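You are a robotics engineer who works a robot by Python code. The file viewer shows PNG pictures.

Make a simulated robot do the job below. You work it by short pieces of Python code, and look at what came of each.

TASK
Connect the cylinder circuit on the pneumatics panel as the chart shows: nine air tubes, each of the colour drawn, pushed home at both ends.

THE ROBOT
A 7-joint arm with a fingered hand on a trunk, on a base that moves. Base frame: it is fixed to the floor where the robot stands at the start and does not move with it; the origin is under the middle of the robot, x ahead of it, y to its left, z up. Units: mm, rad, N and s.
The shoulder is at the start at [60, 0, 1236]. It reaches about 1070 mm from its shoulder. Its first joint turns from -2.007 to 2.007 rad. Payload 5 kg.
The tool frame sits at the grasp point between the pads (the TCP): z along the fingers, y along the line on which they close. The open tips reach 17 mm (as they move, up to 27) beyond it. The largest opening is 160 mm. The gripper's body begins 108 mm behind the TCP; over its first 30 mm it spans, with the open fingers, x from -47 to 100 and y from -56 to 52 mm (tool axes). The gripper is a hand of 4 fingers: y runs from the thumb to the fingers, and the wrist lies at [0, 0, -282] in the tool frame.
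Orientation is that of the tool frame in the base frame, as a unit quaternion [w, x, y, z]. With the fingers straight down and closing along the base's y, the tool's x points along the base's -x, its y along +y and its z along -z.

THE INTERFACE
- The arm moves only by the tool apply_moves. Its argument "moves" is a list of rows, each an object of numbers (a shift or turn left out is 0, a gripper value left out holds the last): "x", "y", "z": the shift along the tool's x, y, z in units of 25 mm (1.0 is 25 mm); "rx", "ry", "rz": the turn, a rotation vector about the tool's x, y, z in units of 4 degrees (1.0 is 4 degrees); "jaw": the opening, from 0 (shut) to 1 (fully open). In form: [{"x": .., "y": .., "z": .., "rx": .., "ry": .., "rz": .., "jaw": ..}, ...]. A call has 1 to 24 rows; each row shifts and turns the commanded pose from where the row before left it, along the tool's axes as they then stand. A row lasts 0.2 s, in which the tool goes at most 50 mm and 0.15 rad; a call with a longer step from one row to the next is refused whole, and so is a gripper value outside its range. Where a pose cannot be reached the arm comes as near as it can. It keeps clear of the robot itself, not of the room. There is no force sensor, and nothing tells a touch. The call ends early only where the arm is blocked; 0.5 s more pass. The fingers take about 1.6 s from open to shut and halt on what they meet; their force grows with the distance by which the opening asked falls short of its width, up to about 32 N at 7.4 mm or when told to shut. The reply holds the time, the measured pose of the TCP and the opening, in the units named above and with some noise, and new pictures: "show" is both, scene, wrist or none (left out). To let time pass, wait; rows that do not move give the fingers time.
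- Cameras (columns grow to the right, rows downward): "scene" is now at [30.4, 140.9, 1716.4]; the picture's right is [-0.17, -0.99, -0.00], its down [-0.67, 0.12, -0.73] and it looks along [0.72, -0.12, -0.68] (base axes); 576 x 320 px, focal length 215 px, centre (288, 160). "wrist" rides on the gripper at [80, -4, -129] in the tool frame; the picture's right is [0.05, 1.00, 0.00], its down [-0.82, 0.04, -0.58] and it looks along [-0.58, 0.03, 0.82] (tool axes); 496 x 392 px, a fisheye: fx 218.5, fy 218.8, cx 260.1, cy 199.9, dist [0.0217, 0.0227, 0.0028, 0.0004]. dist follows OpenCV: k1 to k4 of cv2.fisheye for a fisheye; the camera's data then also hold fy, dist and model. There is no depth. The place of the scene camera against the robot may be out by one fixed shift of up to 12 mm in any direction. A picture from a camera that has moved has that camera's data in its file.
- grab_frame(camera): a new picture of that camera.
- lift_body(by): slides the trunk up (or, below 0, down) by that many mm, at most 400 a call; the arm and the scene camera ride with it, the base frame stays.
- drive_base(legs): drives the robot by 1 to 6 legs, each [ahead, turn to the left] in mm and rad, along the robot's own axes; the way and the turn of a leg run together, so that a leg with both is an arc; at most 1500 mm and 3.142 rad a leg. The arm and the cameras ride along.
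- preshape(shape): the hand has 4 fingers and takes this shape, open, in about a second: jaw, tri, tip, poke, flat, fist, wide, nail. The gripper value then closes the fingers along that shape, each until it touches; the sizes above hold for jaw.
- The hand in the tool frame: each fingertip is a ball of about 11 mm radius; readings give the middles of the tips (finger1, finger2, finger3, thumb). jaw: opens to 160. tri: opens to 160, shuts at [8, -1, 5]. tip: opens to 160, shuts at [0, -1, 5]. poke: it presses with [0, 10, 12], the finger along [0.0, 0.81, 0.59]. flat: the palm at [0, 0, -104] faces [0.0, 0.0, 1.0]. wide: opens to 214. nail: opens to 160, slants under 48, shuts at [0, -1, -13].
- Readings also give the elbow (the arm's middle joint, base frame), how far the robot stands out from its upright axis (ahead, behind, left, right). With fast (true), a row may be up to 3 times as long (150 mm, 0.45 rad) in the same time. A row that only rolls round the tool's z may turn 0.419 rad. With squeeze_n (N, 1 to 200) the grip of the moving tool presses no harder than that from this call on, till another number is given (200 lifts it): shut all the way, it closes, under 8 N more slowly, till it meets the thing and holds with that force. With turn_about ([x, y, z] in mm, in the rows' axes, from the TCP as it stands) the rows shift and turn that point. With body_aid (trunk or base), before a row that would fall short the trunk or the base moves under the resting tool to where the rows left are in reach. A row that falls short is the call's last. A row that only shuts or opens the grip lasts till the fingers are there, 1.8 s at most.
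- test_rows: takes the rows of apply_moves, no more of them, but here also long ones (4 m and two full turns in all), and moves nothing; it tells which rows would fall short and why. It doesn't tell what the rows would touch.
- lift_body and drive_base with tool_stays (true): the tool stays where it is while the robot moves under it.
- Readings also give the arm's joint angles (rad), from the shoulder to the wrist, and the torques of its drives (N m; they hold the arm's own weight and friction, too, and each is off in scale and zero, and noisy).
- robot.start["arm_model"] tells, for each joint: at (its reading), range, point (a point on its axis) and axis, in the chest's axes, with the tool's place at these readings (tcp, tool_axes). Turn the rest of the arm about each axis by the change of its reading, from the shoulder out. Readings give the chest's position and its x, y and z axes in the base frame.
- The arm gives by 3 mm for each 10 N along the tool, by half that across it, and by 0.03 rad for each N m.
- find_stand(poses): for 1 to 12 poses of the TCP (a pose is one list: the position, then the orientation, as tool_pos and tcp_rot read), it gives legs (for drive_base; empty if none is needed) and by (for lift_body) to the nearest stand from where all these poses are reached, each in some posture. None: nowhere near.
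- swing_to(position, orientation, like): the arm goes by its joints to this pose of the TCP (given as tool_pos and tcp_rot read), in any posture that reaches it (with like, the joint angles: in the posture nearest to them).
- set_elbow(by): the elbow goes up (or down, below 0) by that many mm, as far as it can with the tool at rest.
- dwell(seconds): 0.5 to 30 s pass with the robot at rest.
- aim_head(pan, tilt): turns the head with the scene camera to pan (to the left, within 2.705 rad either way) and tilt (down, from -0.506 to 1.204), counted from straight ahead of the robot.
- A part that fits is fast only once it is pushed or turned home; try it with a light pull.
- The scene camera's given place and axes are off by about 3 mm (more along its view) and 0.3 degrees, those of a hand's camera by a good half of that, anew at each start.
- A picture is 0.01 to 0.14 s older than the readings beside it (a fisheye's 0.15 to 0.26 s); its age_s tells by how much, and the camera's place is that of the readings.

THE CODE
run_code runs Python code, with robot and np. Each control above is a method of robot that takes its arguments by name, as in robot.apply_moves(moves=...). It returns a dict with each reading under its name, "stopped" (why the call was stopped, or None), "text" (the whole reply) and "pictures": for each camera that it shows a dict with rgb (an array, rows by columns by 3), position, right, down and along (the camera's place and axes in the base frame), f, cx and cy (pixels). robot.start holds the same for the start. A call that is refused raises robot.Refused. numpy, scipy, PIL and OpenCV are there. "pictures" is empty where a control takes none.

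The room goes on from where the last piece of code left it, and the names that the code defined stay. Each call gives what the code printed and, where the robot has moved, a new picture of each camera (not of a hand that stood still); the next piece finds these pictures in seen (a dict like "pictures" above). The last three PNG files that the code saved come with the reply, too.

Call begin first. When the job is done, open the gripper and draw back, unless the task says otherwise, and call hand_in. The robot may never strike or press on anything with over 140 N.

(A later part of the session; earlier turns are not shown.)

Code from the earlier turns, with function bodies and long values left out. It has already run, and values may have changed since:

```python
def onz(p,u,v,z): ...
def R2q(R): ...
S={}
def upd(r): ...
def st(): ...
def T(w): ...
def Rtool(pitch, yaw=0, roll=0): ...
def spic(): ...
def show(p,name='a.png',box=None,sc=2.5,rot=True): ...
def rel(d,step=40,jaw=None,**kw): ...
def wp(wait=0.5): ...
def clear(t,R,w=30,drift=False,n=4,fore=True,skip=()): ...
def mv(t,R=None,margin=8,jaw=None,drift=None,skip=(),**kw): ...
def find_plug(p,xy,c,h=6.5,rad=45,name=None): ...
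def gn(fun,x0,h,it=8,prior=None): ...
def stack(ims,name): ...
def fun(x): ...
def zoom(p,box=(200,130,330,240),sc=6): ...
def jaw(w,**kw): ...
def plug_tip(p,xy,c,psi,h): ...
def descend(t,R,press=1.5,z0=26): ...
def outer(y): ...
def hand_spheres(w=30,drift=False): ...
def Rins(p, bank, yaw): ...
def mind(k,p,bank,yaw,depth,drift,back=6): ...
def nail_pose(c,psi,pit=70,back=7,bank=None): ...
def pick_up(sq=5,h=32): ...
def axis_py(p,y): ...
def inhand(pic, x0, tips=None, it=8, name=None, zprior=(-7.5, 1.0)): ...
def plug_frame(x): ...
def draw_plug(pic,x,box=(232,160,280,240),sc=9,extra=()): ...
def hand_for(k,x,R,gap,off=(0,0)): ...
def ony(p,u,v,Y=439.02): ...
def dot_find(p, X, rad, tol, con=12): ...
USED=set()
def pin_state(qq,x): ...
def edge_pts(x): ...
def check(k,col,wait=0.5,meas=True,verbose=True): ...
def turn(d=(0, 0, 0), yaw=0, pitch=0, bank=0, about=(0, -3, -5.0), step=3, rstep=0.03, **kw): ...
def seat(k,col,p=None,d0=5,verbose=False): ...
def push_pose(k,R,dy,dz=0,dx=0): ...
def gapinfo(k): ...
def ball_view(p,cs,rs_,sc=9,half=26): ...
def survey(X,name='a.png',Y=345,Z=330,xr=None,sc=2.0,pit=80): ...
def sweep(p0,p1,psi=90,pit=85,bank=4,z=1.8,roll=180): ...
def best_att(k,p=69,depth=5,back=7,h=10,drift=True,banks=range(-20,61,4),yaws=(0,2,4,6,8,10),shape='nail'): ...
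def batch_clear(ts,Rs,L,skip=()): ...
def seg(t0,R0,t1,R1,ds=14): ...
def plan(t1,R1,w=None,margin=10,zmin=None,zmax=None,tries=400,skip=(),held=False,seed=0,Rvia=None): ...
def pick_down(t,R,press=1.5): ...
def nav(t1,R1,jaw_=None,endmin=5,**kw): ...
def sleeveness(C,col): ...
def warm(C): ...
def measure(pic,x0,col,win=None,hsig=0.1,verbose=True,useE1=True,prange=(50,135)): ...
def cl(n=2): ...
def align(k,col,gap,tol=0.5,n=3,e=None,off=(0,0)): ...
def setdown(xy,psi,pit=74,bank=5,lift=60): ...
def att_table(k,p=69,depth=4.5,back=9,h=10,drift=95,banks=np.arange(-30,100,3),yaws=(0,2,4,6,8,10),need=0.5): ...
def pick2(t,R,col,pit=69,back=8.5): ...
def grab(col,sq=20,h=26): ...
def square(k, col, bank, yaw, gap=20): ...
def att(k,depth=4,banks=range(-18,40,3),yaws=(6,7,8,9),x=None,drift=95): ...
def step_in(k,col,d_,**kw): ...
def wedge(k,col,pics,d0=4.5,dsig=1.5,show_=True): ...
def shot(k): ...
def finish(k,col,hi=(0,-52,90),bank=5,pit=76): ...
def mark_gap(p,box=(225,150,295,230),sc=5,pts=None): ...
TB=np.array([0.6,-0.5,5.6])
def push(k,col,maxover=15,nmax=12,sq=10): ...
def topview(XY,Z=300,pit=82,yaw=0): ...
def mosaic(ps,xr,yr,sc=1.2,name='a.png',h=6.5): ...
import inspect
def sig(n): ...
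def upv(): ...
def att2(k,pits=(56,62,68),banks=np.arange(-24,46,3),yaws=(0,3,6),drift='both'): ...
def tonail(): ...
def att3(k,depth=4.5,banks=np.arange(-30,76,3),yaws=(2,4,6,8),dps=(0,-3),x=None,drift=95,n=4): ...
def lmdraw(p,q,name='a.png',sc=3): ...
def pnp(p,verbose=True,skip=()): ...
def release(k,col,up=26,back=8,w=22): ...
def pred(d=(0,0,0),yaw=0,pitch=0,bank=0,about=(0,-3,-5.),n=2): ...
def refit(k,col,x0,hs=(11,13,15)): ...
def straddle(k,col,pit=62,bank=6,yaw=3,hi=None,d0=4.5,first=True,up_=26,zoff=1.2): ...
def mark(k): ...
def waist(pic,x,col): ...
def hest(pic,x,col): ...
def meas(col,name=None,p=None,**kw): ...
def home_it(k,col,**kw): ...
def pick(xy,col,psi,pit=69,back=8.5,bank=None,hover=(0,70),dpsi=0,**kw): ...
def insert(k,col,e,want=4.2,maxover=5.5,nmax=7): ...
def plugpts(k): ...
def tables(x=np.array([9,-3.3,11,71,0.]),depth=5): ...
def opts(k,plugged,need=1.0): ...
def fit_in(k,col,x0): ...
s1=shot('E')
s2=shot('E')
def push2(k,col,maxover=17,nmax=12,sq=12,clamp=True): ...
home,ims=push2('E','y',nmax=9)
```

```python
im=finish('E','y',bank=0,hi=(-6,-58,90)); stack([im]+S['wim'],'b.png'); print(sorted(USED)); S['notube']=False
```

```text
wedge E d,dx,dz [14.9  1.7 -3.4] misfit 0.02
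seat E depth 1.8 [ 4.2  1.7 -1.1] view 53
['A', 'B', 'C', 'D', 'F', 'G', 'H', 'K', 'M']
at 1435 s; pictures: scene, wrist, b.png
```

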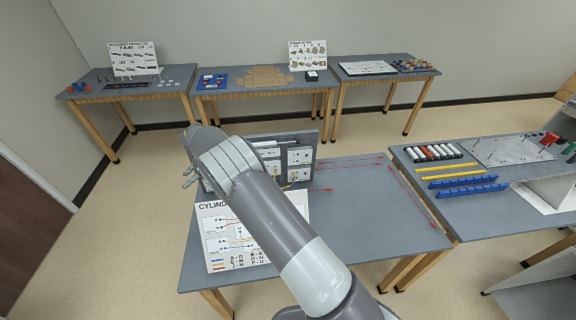

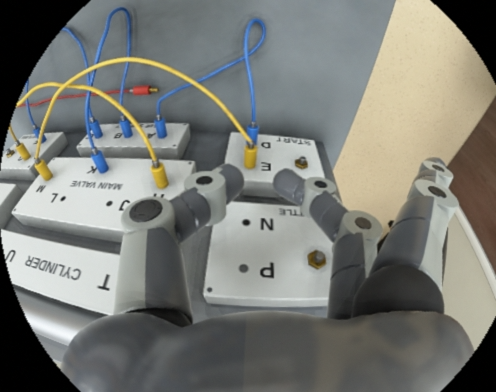

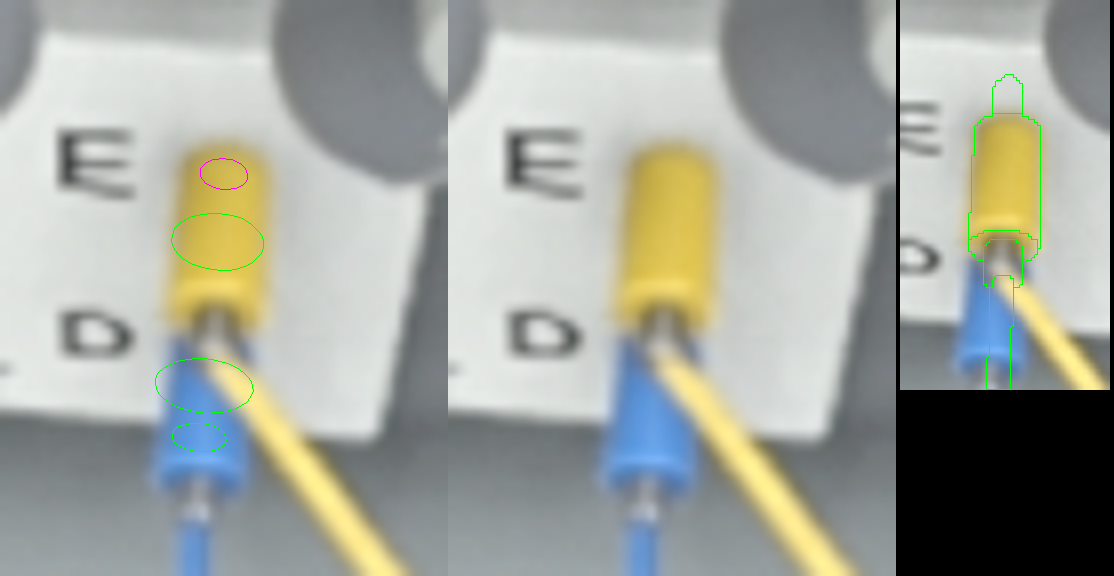

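```python
mark('E'); nav([300,350,290],Rtool(80,0,180)); tonail()
p=topview((720,380),240); mosaic([p],(560,860),(250,500),sc=3); f=find_plug(p,(702,385),'r'); print(f)
for pit in (68,72,76):
    for dp in(0,-8,-16):
        t,R=nail_pose(f['c'],f['ang']+dp+180*round(-f['ang']/180),pit,9); print(pit,dp,clear(t,R,24,False,n=3,skip=('table','cbase')))
```

```text
{'c': array([703.866, 382.584]), 'ang': np.float64(174.05454055320456), 'L': np.float64(26.766484650775304), 'D': np.float64(14.375214616836402)}
68 0 [(2.9, 'f1', 'back'), (3.9, 'palm', 'ret'), (8.6, 'wrist', 'k4')]
68 -8 [(-4.1, 'cam', 'k3'), (-4.1, 'wrist', 'k4'), (-0.2, 'palm', 'ret')]
68 -16 [(-17.4, 'cam', 'k3'), (-14.5, 'cam', 'k3n'), (-14.3, 'wrist', 'k4')]
72 0 [(5.8, 'f1', 'back'), (9.3, 'palm', 'ret'), (13.4, 'cam', 'k3')]
72 -8 [(-3.6, 'cam', 'k3'), (3.7, 'wrist', 'thrR'), (4.4, 'cam', 'k3n')]
72 -16 [(-11.8, 'cam', 'k3n'), (-11.6, 'cam', 'k3'), (-8.9, 'cam', 'ret')]
76 0 [(9.0, 'f1', 'back'), (13.1, 'cam', 'k3'), (16.2, 'palm', 'ret')]
76 -8 [(-2.3, 'cam', 'k3'), (5.0, 'cam', 'k3n'), (8.7, 'cam', 'ret')]
76 -16 [(-7.4, 'cam', 'ret'), (-7.1, 'cam', 'k3n'), (-5.8, 'cam', 'k3')]
at 1444 s; pictures: scene, wrist, a.png
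```

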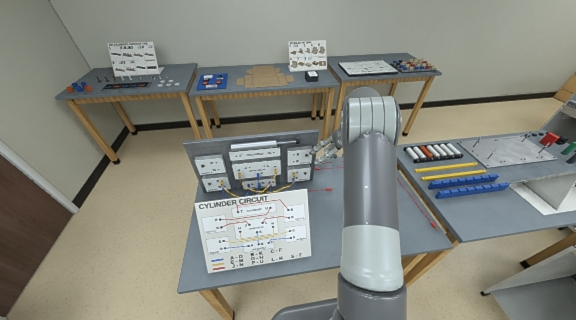

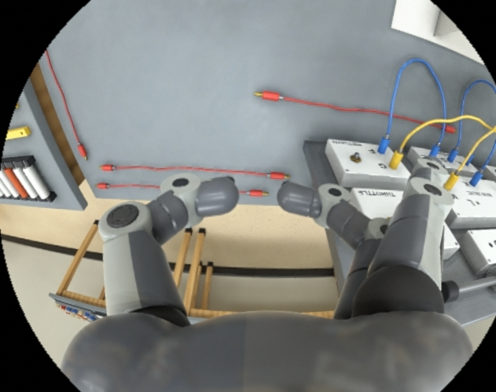

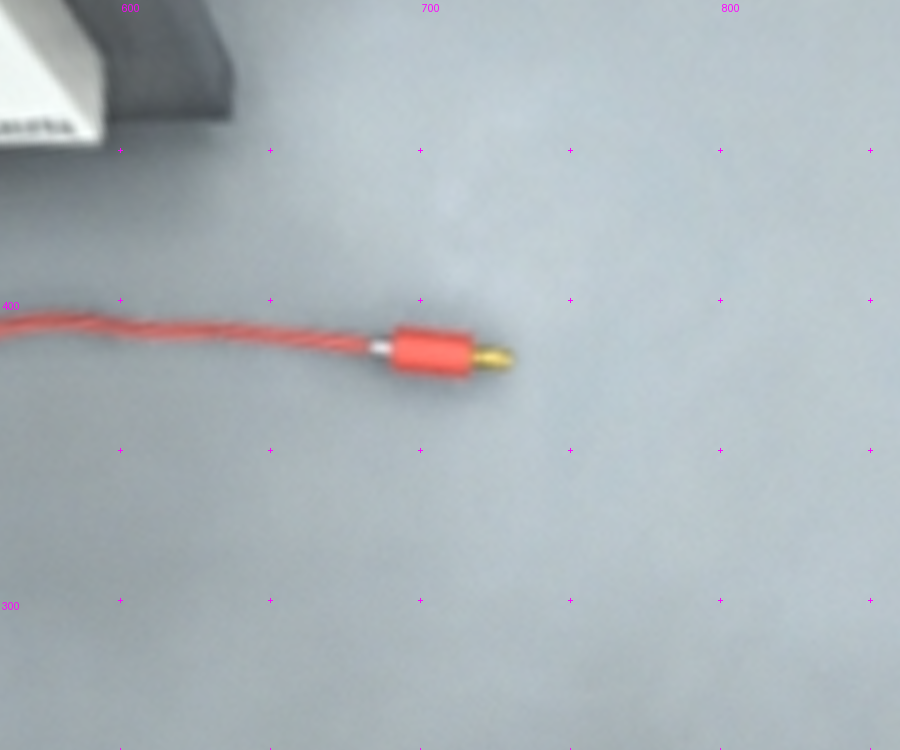

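```python
nav([780,330,160],Rtool(82,-90,180)); nav([760,390,100],Rtool(86,-180,180))
sweep((728,408),(733,325),psi=-90,pit=86,bank=3)
rel([-10,-10,70]); p=wp(); mosaic([p],(560,860),(230,480),sc=3); show(p,'b.png',sc=2); print(find_plug(p,(702,305),'r'))
```

```text
via [[757.0, 353.0, 197.0]]
{'c': array([695.632, 308.624]), 'ang': np.float64(158.82959572946177), 'L': np.float64(27.428175972289893), 'D': np.float64(14.922820231666574)}
at 1462 s; pictures: scene, wrist, a.png, b.png
```

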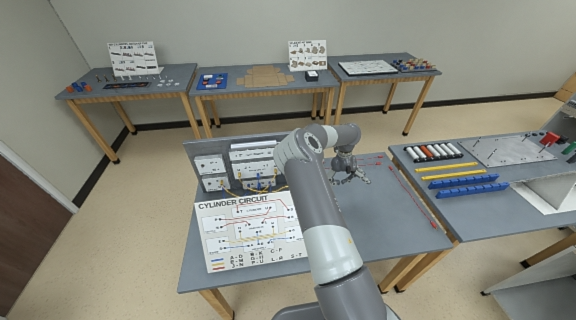

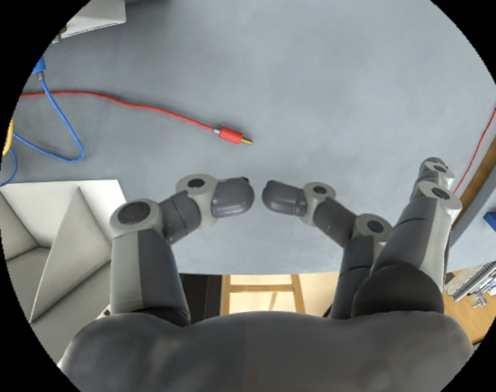

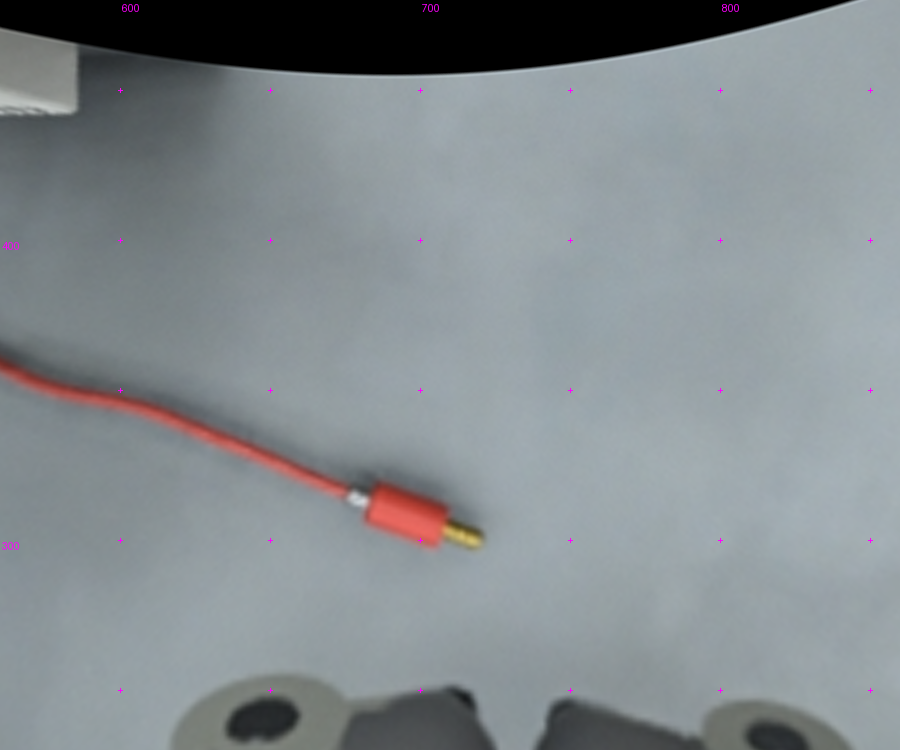

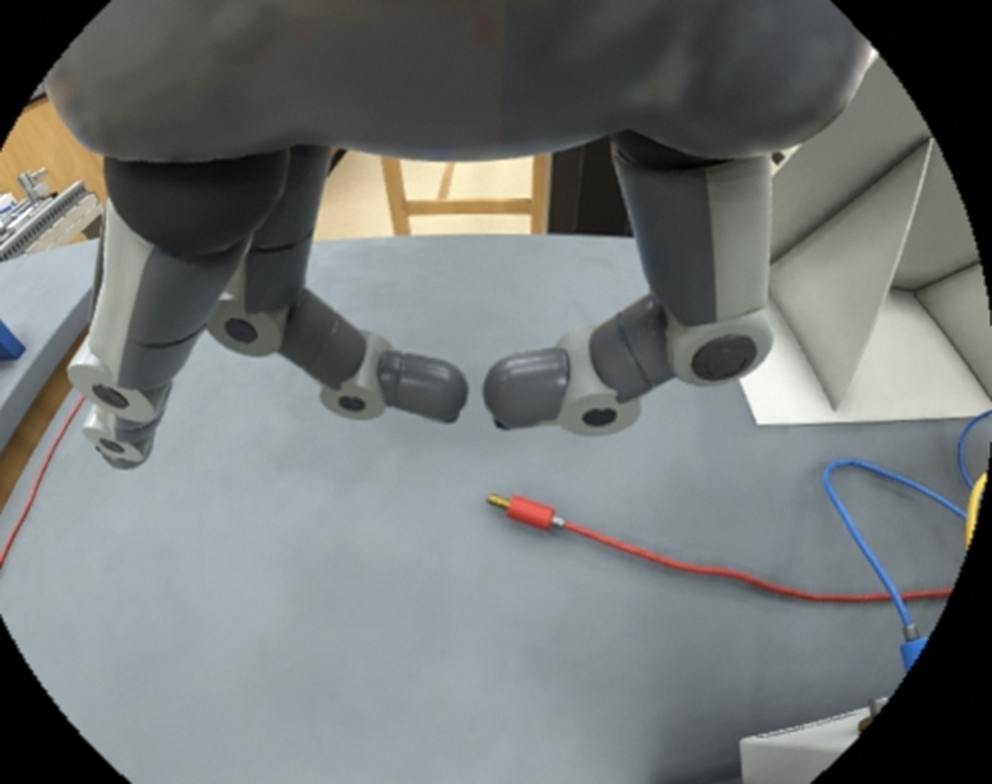

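```python
pick((696,309),'r',-21,pit=67,back=9); i0=S['im']
im=grab('r',sq=26,h=28); i1=meas('r',prange=(58,85)); stack([i0,i1],'b.png')
```

```text
plug [699.4 306.1] -20.1 29.2 13.5
clear [(39.9, 'fore', 'strut445'), (40.3, 'fore', 'chart')]
down [-1.  -1.8 -0.2] [ 0.6 -2.5  0.7] [-4.49, -27.1, -9.13, -6.0, 0.41, -0.69, -0.11]
plug in hand [ 9.1 -1.4  9.  66.6 -0.1] res [ 0.3 -0.6 -2.5  1.7] w 6.5 18.7
(1471.7, 7.5, [[30, 117, -9], [0, 12, -12], [-30, 114, -6], [0, -18, -15]])
(1474.2, 5.9, [[30, 110, -3], [0, 13, -11], [-30, 111, -3], [0, -18, -14]])
(1476.1, 5.1, [[30, 94, 4], [0, 12, -10], [-30, 94, 4], [0, -17, -14]])
plug in hand [11.1 -3.1 10.  67.8 -0.1] res [ 0.4 -0.9 -1.8  1.6] w 6.3 18.3
waist 7.5 h 10.0 width 5.1
plug in hand [11.  -3.1 10.  67.7 -0. ] res [ 0.4 -1.1 -1.9  1.7] w 6.3 18.4
at 1477 s; pictures: scene, wrist, a.png, b.png
```

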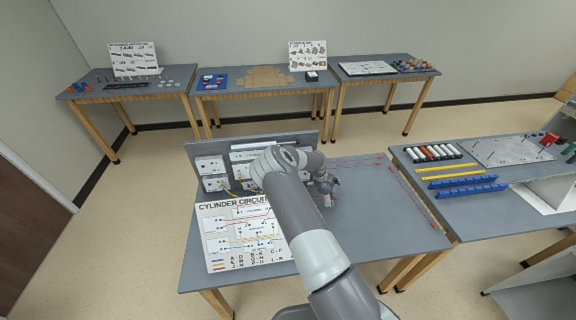

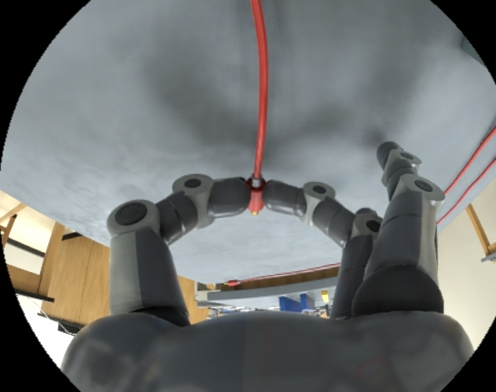

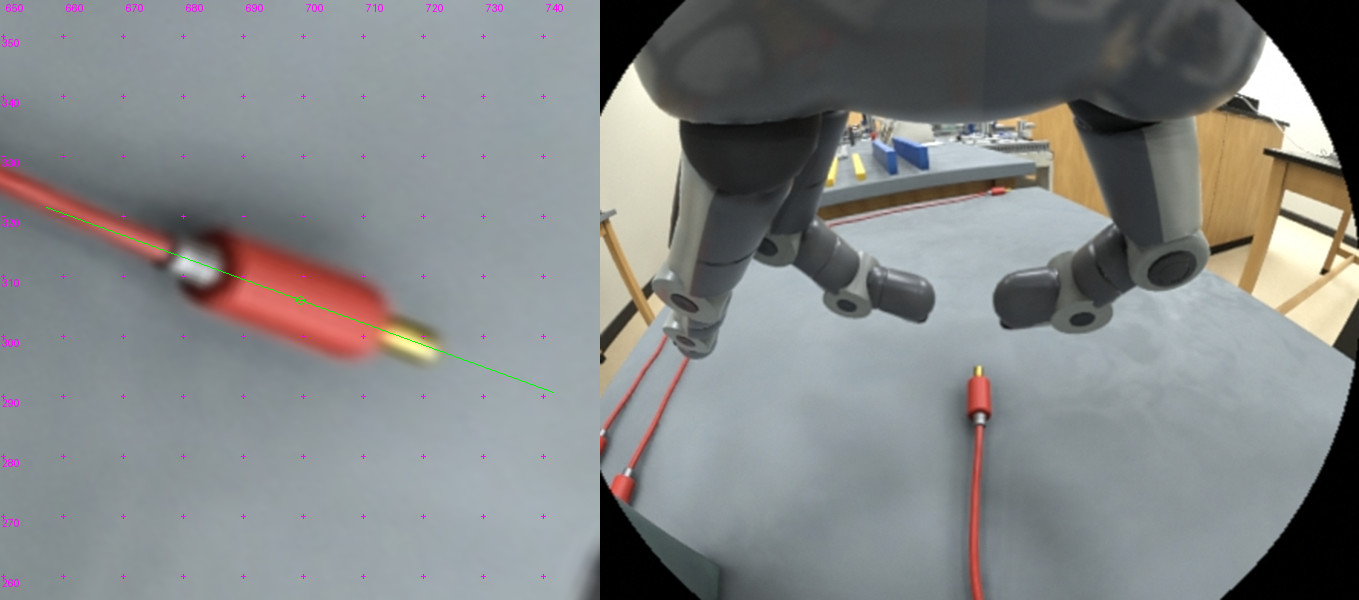

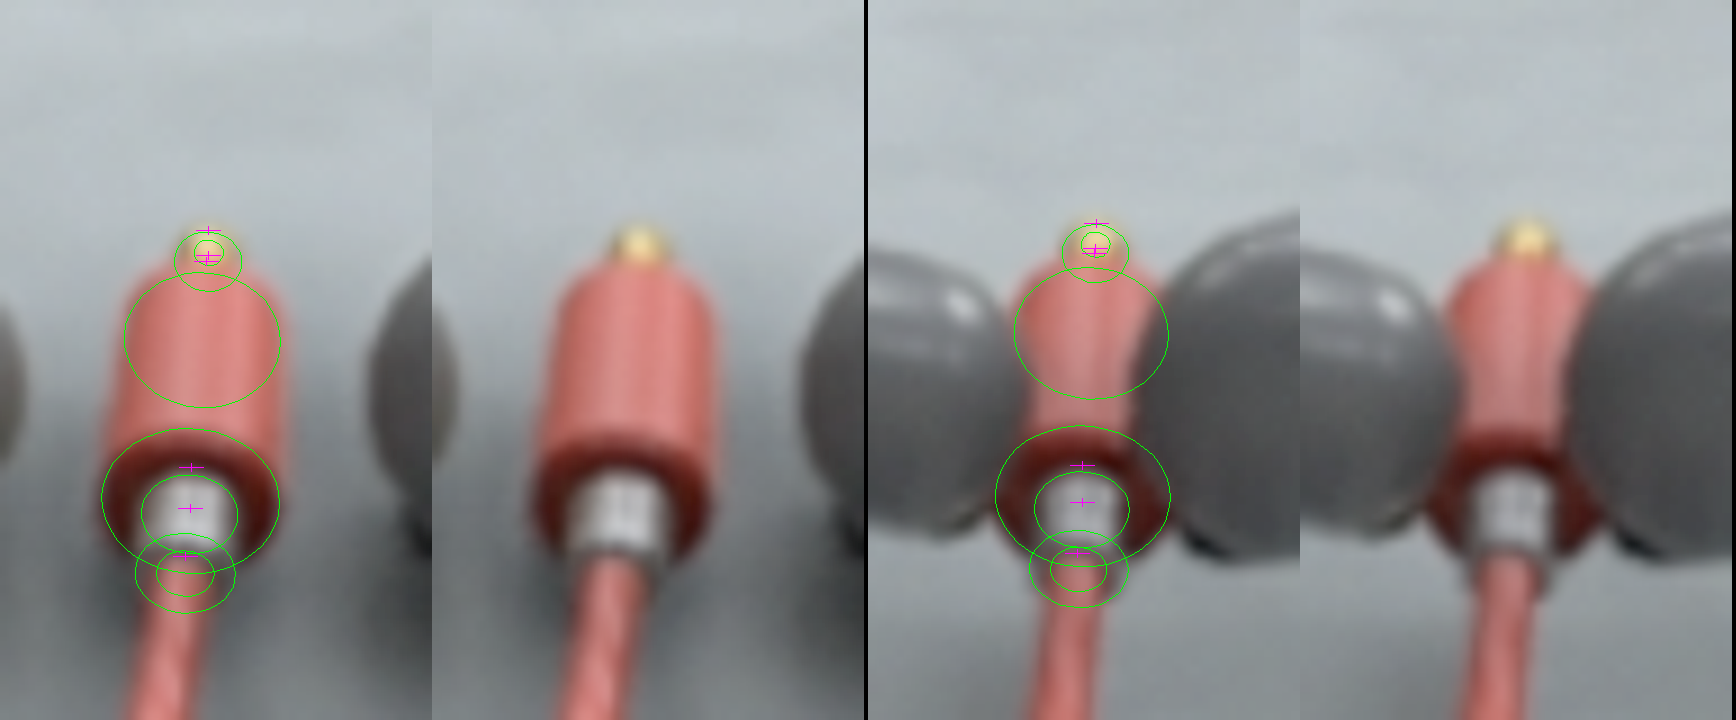

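```python
mv([760,320,45],Rtool(68,-95,180),step=12,skip=('table',)); mv([980,340,50],step=18)
show(spic(),'c.png',sc=2,rot=False)
nav([900,290,300],Rtool(42,-95,180),step=20,rstep=0.08,held=True); nav([820,260,455],Rtool(38,-85,180),step=20,rstep=0.08,held=True)
nav([740,255,455],Rtool(38,-10,180),step=15,rstep=0.08,held=True); robot.dwell(seconds=1.5)
i1=meas('r',prange=(58,95)); show(S['pic'],'a.png',sc=2); stack([i1],'b.png'); st()
```

```text
go err [-0.056  2.376 -2.1  ] 0.01
waist 3.2 h 15.6 width 3.9
plug in hand [11.6 -2.9 15.6 90.6 -0.3] res [ 0.1 -0.1 -1.   0.9] w 11.9 17.6
time 1494.7 | tool_pos [1389.2, 55.8, 1253.8] | tcp_rot [-0.299, 0.659, -0.611, -0.32] | width 3.9 | joint angles [-1.047, -0.319, -1.401, 2.218, -0.651, 0.126, -1.339] | elbow [1427.6, -516.9, 1605.9] | robot x, y, heading [1322.7, -581.2, 1.812] | stands out [655.0, 302.0, 345.0, 345.0] | trunk travel left (down, up) [-845.0, 145.0] |
at 1495 s; pictures: scene, wrist, c.png, a.png, b.png
```

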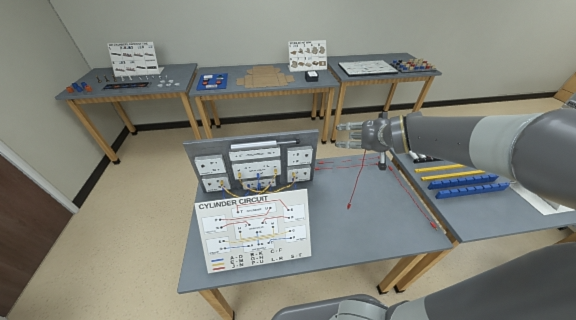

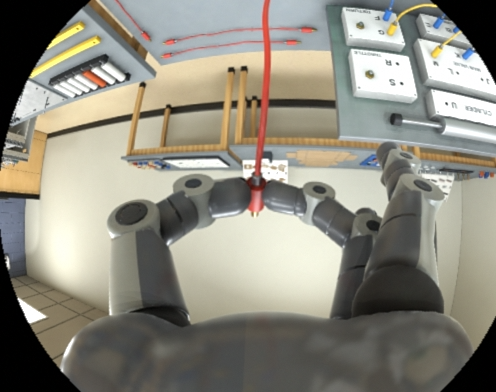

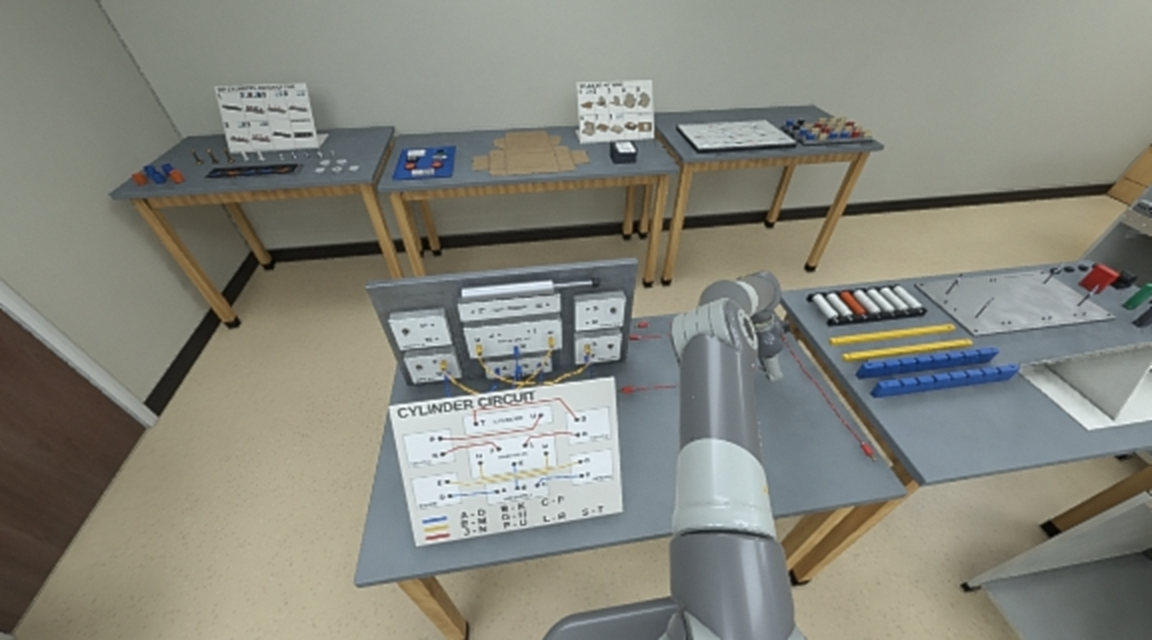

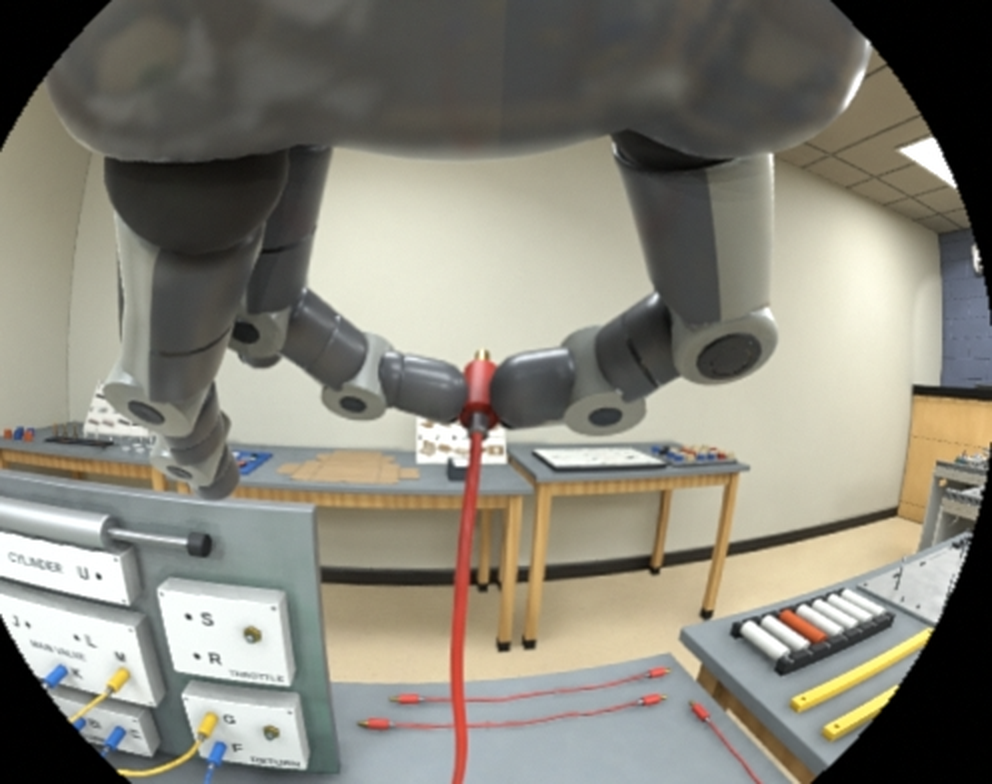

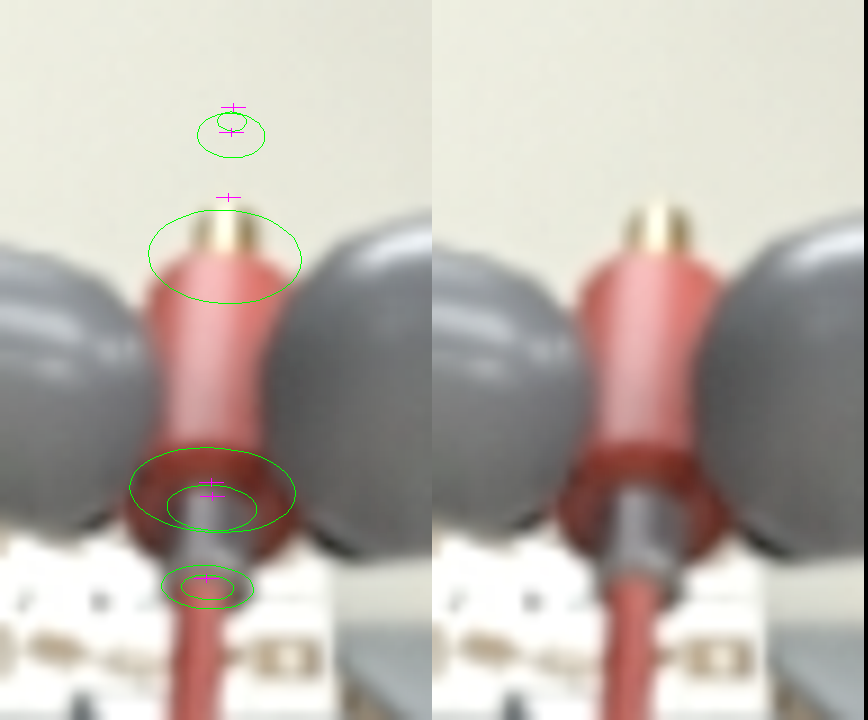

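```python
def sleeveness(C,col):
    s=C.sum(-1)+30
    if col=='b': return np.clip((C[...,2]-C[...,0])/s/0.28,-0.1,1)
    if col=='r': return np.clip((C[...,0]-C[...,1]-0.4*np.maximum(C[...,1]-C[...,2],0))/s/0.2,-0.1,1)
    return np.clip((np.minimum(C[...,0],C[...,1])-C[...,2])/s/0.22,-0.1,1)
S['x']=np.array([10,-3.1,11,72,0.]); S['h']=11.
x,im=measure(S['pic'],S['x'],'r',prange=(62,84)); print(waist(S['pic'],x,'r'))
sp=spic(); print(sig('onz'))
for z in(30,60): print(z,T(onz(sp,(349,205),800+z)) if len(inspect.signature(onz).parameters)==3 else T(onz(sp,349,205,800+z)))
```

```text
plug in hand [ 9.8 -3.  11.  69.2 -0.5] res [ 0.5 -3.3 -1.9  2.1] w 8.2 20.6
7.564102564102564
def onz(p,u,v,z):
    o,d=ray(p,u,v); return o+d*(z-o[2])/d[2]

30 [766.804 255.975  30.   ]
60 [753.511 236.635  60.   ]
at 1495 s; pictures: none, as the robot has not moved
```

```python
mv([715,222,450],step=10); robot.dwell(seconds=1.5); mv([708,228,405],step=8)
nav([660,285,360],Rtool(52,-5,180),step=12,rstep=0.06,held=True); st()
nav([590,345,270],Rins(68,15,0),step=12,rstep=0.06,held=True); st()
i1=meas('r',prange=(60,85)); show(S['pic'],'a.png',sc=2); stack([i1],'b.png'); att3('R',banks=np.arange(46,70,2),yaws=(4,5,6,7),dps=(0,))
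```

```text
time 1501.6 | tool_pos [1303.1, 65.5, 1159.1] | tcp_rot [-0.21, 0.72, -0.614, -0.246] | width 3.9 | joint angles [-1.862, -0.291, -2.054, 2.142, -0.648, 0.278, -1.332] | elbow [1399.0, -424.8, 1601.6] | robot x, y, heading [1322.7, -581.2, 1.812] | stands out [681.0, 302.0, 345.0, 345.0] | trunk travel left (down, up) [-845.0, 145.0] | 
Traceback (most recent call last):
  File "code207", line 3, in <module>
    nav([590,345,270],Rins(68,15,0),step=12,rstep=0.06,held=True); st()
    ~~~^^^^^^^^^^^^^^^^^^^^^^^^^^^^^^^^^^^^^^^^^^^^^^^^^^^^^^^^^^
  File "code73", line 8, in nav
    _nav(t1,R1,**kw)
    ~~~~^^^^^^^^^^^^
  File "code69", line 45, in nav
    if 'every row is in reach' not in tr['text']: raise RuntimeError(tr['text'])
                                                  ^^^^^^^^^^^^^^^^^^^^^^^^^^^^^^
RuntimeError: would fall short: row 1, 2, 3 (row 1: joint 1, 2 at its end (1 is at the shoulder); short by 29.0 mm and 0.087 rad; another posture of the arm reaches the last pose; with body_aid the robot looks for a place from which the rows are in reach)
fingertips at the last pose, as now bent (base frame): [[1135.0, 57.0, 1079.0], [1214.0, 100.0, 1083.0], [1128.0, 113.0, 1102.0], [1242.0, 107.0, 1078.0]]
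at 1502 s; pictures: scene, wrist
```

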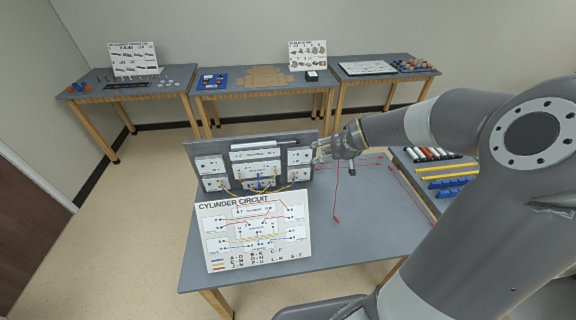

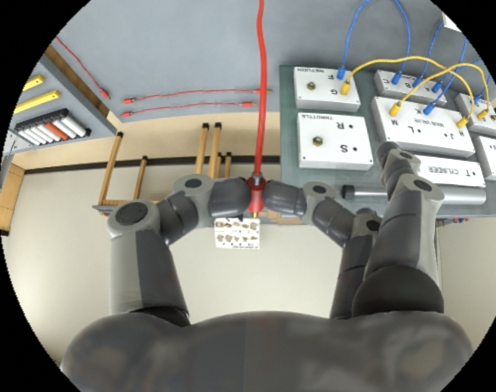

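```python
nav([730,235,440],Rtool(42,-8,180),step=12,rstep=0.06,held=True); nav([850,220,520],Rtool(50,-20,180),step=15,rstep=0.06,held=True); st()
r=upd(robot.swing_to(position=[float(v) for v in S['p']],orientation=[float(v) for v in R2q(S['R'])],like=[0.7,0.2,0.1,1.9,0,0.4,-2.3])); st(); print(r['text'][:300])
i1=meas('r',prange=(60,85)); stack([i1],'b.png')
```

```text
time 1508.4 | tool_pos [1504.4, 49.1, 1319.6] | tcp_rot [0.253, -0.631, 0.698, 0.227] | width 3.9 | joint angles [-1.075, -0.136, -1.656, 1.874, -0.098, 0.679, -2.079] | elbow [1372.4, -496.5, 1620.1] | robot x, y, heading [1322.7, -581.2, 1.812] | stands out [640.0, 302.0, 345.0, 406.0] | trunk travel left (down, up) [-845.0, 145.0] | 
time 1514.4 | tool_pos [1504.9, 48.5, 1319.8] | tcp_rot [0.253, -0.631, 0.698, 0.227] | width 3.9 | joint angles [0.251, 0.017, -0.428, 1.874, 0.19, 0.716, -2.321] | elbow [1323.2, -480.6, 1619.9] | robot x, y, heading [1322.7, -581.2, 1.812] | stands out [640.0, 302.0, 345.0, 405.0] | trunk travel left (down, up) [-845.0, 145.0] | 
time: 1514.4
tool_pos: [1504.9, 48.5, 1319.8]
tcp_rot: [0.253, -0.631, 0.698, 0.227]
width: 3.9
shape: nail
fingertips: [[29.5, 95.3, 5.6], [-0.5, 12.0, -10.4], [-30.2, 94.2, 4.4], [-0.2, -17.2, -14.5]]
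joint angles: [0.251, 0.017, -0.428, 1.874, 0.19, 0.716, -2.321]
joint torques: [-4.98, -14.5, -0
waist 7.2 h 10.4 width 3.9
plug in hand [ 7.6 -2.7 10.4 75.5 -0.8] res [ 0.3 -1.7 -0.6  0.7] w 6.8 21.0
at 1515 s; pictures: scene, wrist, b.png
```

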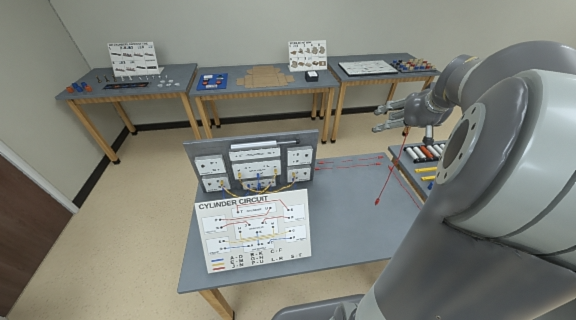

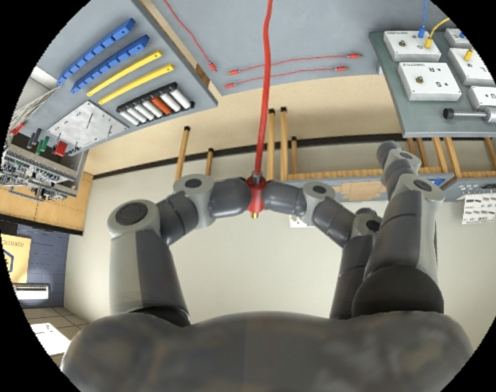

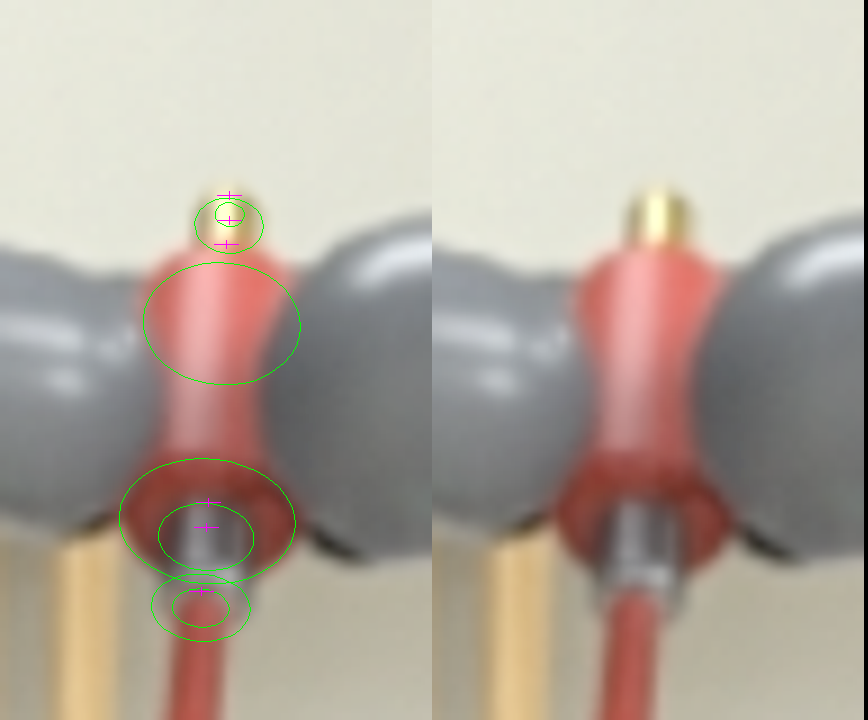

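```python
nav([830,260,460],Rtool(58,-15,180),step=15,rstep=0.06,held=True); st()
nav([730,240,445],Rtool(58,-10,180),step=12,rstep=0.06,held=True); robot.dwell(seconds=1.5); st(); assert S['r']['joint angles'][1]>0
mv([720,248,400],step=8)
nav([665,295,350],Rtool(62,-5,180),step=12,rstep=0.06,held=True)
nav([590,355,260],Rins(72,30,0),step=12,rstep=0.06,held=True); st()
i1=meas('r',prange=(62,88)); show(S['pic'],'a.png',sc=2); stack([i1],'b.png'); att3('R',banks=np.arange(46,70,2),yaws=(4,5,6,7),dps=(0,))
```

```text
time 1516.7 | tool_pos [1474.9, 84.2, 1259.3] | tcp_rot [0.195, -0.677, 0.682, 0.194] | width 3.9 | joint angles [0.25, 0.195, -0.394, 1.773, 0.202, 0.813, -2.395] | elbow [1322.4, -412.2, 1610.0] | robot x, y, heading [1322.7, -581.2, 1.812] | stands out [675.0, 302.0, 345.0, 391.0] | trunk travel left (down, up) [-845.0, 145.0] | 
time 1519.1 | tool_pos [1384.1, 40.1, 1245.7] | tcp_rot [-0.191, 0.701, -0.657, -0.2] | width 3.9 | joint angles [0.127, 0.033, -0.33, 1.993, 0.098, 0.682, -2.204] | elbow [1312.8, -473.8, 1622.8] | robot x, y, heading [1322.7, -581.2, 1.812] | stands out [648.0, 302.0, 345.0, 345.0] | trunk travel left (down, up) [-845.0, 145.0] | 
time 1527.5 | tool_pos [1220.8, 116.9, 1060.8] | tcp_rot [0.111, 0.729, -0.616, -0.277] | width 3.9 | joint angles [0.354, 0.658, -0.005, 1.618, 0.513, 1.052, -2.655] | elbow [1336.0, -255.5, 1516.1] | robot x, y, heading [1322.7, -581.2, 1.812] | stands out [745.0, 302.0, 345.0, 345.0] | trunk travel left (down, up) [-845.0, 145.0] | 
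waist 7.3 h 10.2 width 3.9
plug in hand [ 6.8 -2.9 10.2 77.  -0.3] res [ 0.3 -2.4 -0.2  0.4] w 6.5 19.9
R dp 0 yaw 4 [(58, 0.6), (60, -0.0), (56, -0.4), (62, -0.6)] [(0.6, 'f3', 'cylb'), (2.4, 'f3', 'cyl')]
R dp 0 yaw 5 [(58, 1.8), (60, 1.2), (62, 0.6), (56, 0.3)] [(1.8, 'f3', 'cylb'), (2.9, 'f3', 'cyl')]
R dp 0 yaw 6 [(58, 3.0), (60, 2.4), (62, 2.0), (64, 1.1)] [(3.0, 'f3', 'cylb'), (3.6, 'f3', 'cyl')]
R dp 0 yaw 7 [(58, 4.3), (60, 3.8), (62, 3.2), (64, 2.3)] [(4.3, 'f3', 'cylb'), (4.5, 'f3', 'cyl')]
at 1528 s; pictures: scene, wrist, a.png, b.png
```

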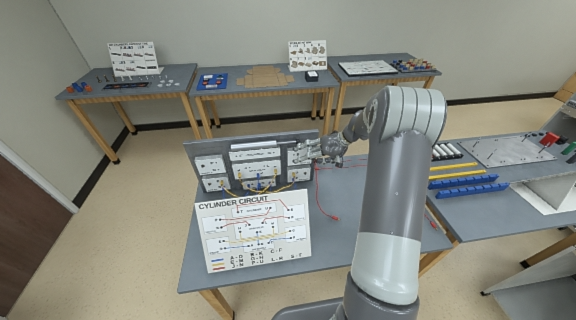

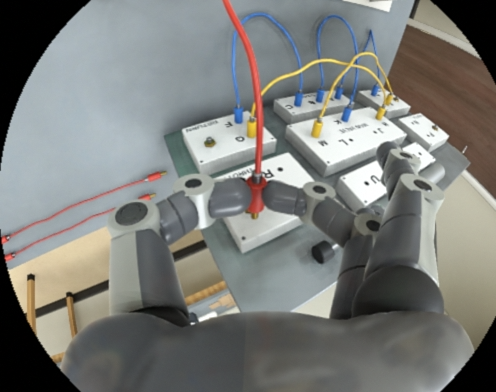

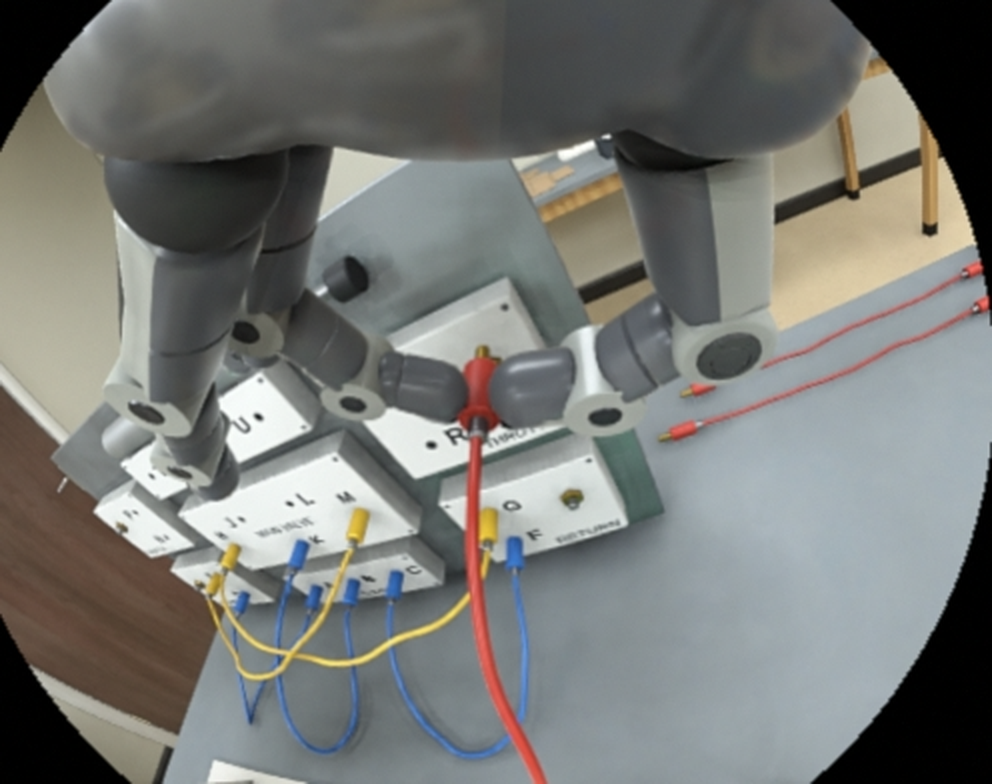

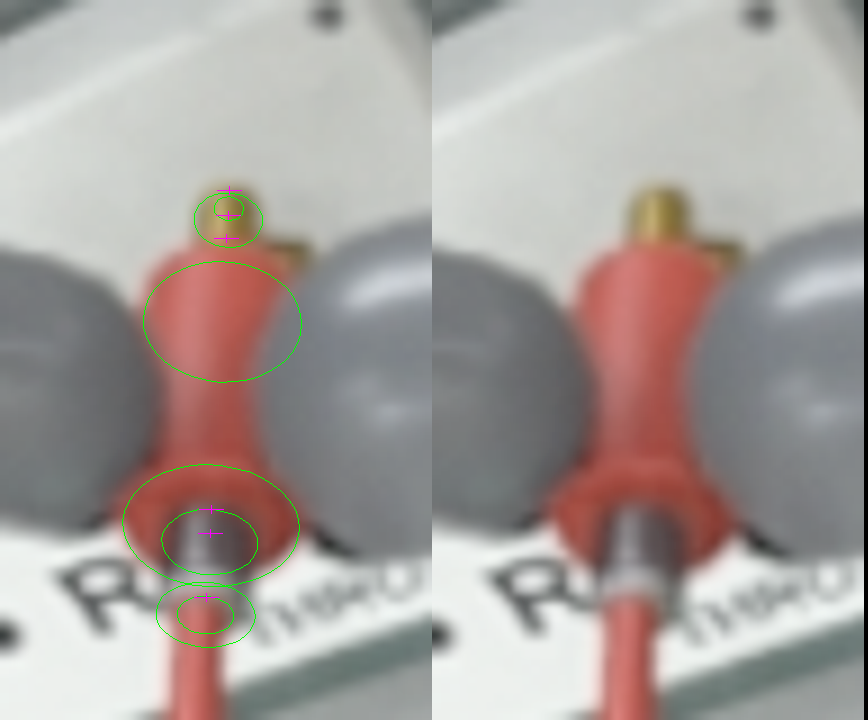

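```python
S['h']=12.; S['x'][0]+=1.7
e,ax=square('R','r',58,6,gap=26); print(cl(3)); st()
e,ax=align('R','r',15); i0=S['im'][120:680,80:370]; _=pnp(S['pic'])
ims=insert('R','r',e,want=6.5,nmax=4); stack(ims,'c.png')
```

```text
tip-port [  1.08 -25.87  -1.68] axis yaw,up [2.1 6. ] (3.9, [[30, 95, 6], [0, 12, -10], [-30, 94, 4], [0, -17, -14]]) [-4.1, -31.66, 4.75, -10.01, 1.59, 1.08, -0.01]
[(30.0, 'f3', 'cyl'), (30.5, 'f3', 'cylb'), (31.6, 'f3', 'thrR')]
time 1530.9 | tool_pos [1141.6, 122.5, 984.7] | tcp_rot [0.305, 0.678, -0.537, -0.399] | width 3.9 | joint angles [0.55, 1.077, 0.284, 1.363, 0.538, 1.319, -2.904] | elbow [1404.3, -177.0, 1385.0] | robot x, y, heading [1322.7, -581.2, 1.812] | stands out [760.0, 302.0, 345.0, 345.0] | trunk travel left (down, up) [-845.0, 145.0] | 
  tip-port [  1.04 -25.93  -1.62] axis yaw,up [2.1 6.1] (3.9, [[30, 95, 6], [0, 12, -10], [-30, 94, 4], [0, -17, -14]]) [-4.05, -31.21, 5.62, -8.65, 1.63, 1.18, -0.08]
  tip-port [ -0.78 -14.95  -0.7 ] axis yaw,up [2.6 5.5] (3.9, [[30, 95, 6], [0, 12, -10], [-30, 94, 4], [0, -17, -14]]) [-4.38, -31.85, 5.54, -9.29, 1.65, 1.12, 0.07]
  tip-port [ -0.84 -14.63   0.23] axis yaw,up [2.7 5.6] (3.9, [[30, 95, 6], [0, 12, -10], [-30, 94, 4], [0, -17, -14]]) [-3.37, -32.51, 5.82, -9.12, 1.91, 1.2, 0.01]
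  tip-port [  0.36 -14.81  -0.1 ] axis yaw,up [2.6 5.4] (3.9, [[30, 95, 6], [0, 12, -10], [-30, 94, 4], [0, -17, -14]]) [-4.23, -31.52, 5.81, -9.42, 1.75, 1.24, -0.01]
x [ 8.  -2.8 12.  77.7 -0.6] [(20.4, 'f3', 'cyl'), (20.5, 'f3', 'cylb')]
pnp [ 4.1  0.4 -0.7] {'L': 0.1, 'R': 0.2, 'S': 0.1, 'U': 0.1, 'thrR01': 0.4, 'air11': 0.1, 'main10': 0.3}
[ 0.4 -5.7 -0. ]
[ 0.3 -1.2  0.4]
[-0.3  1.4  0.3] ov-0.2 j6 -0.0 w3.9 | d 5.2 tilt 6.3 x[10.5 -2.6 15.5 83.9 -0.9] (6.7, 'f3', 'cylb') yw0
[0.8 3.1 0.7] ov0.6 j6 -0.3 w2.5 | d 5.7 tilt 2.2 x[10.3 -2.8 14.2 79.8  0.1] (5.0, 'f3', 'cylb') yw0
[1.  3.8 0.8] ov2.2 j6 -1.0 w2.2 | d 7.1 tilt 4.3 x[10.4 -2.6 15.5 81.9 -0.1] (4.4, 'f3', 'cylb') yw0
at 1542 s; pictures: scene, wrist, c.png
```

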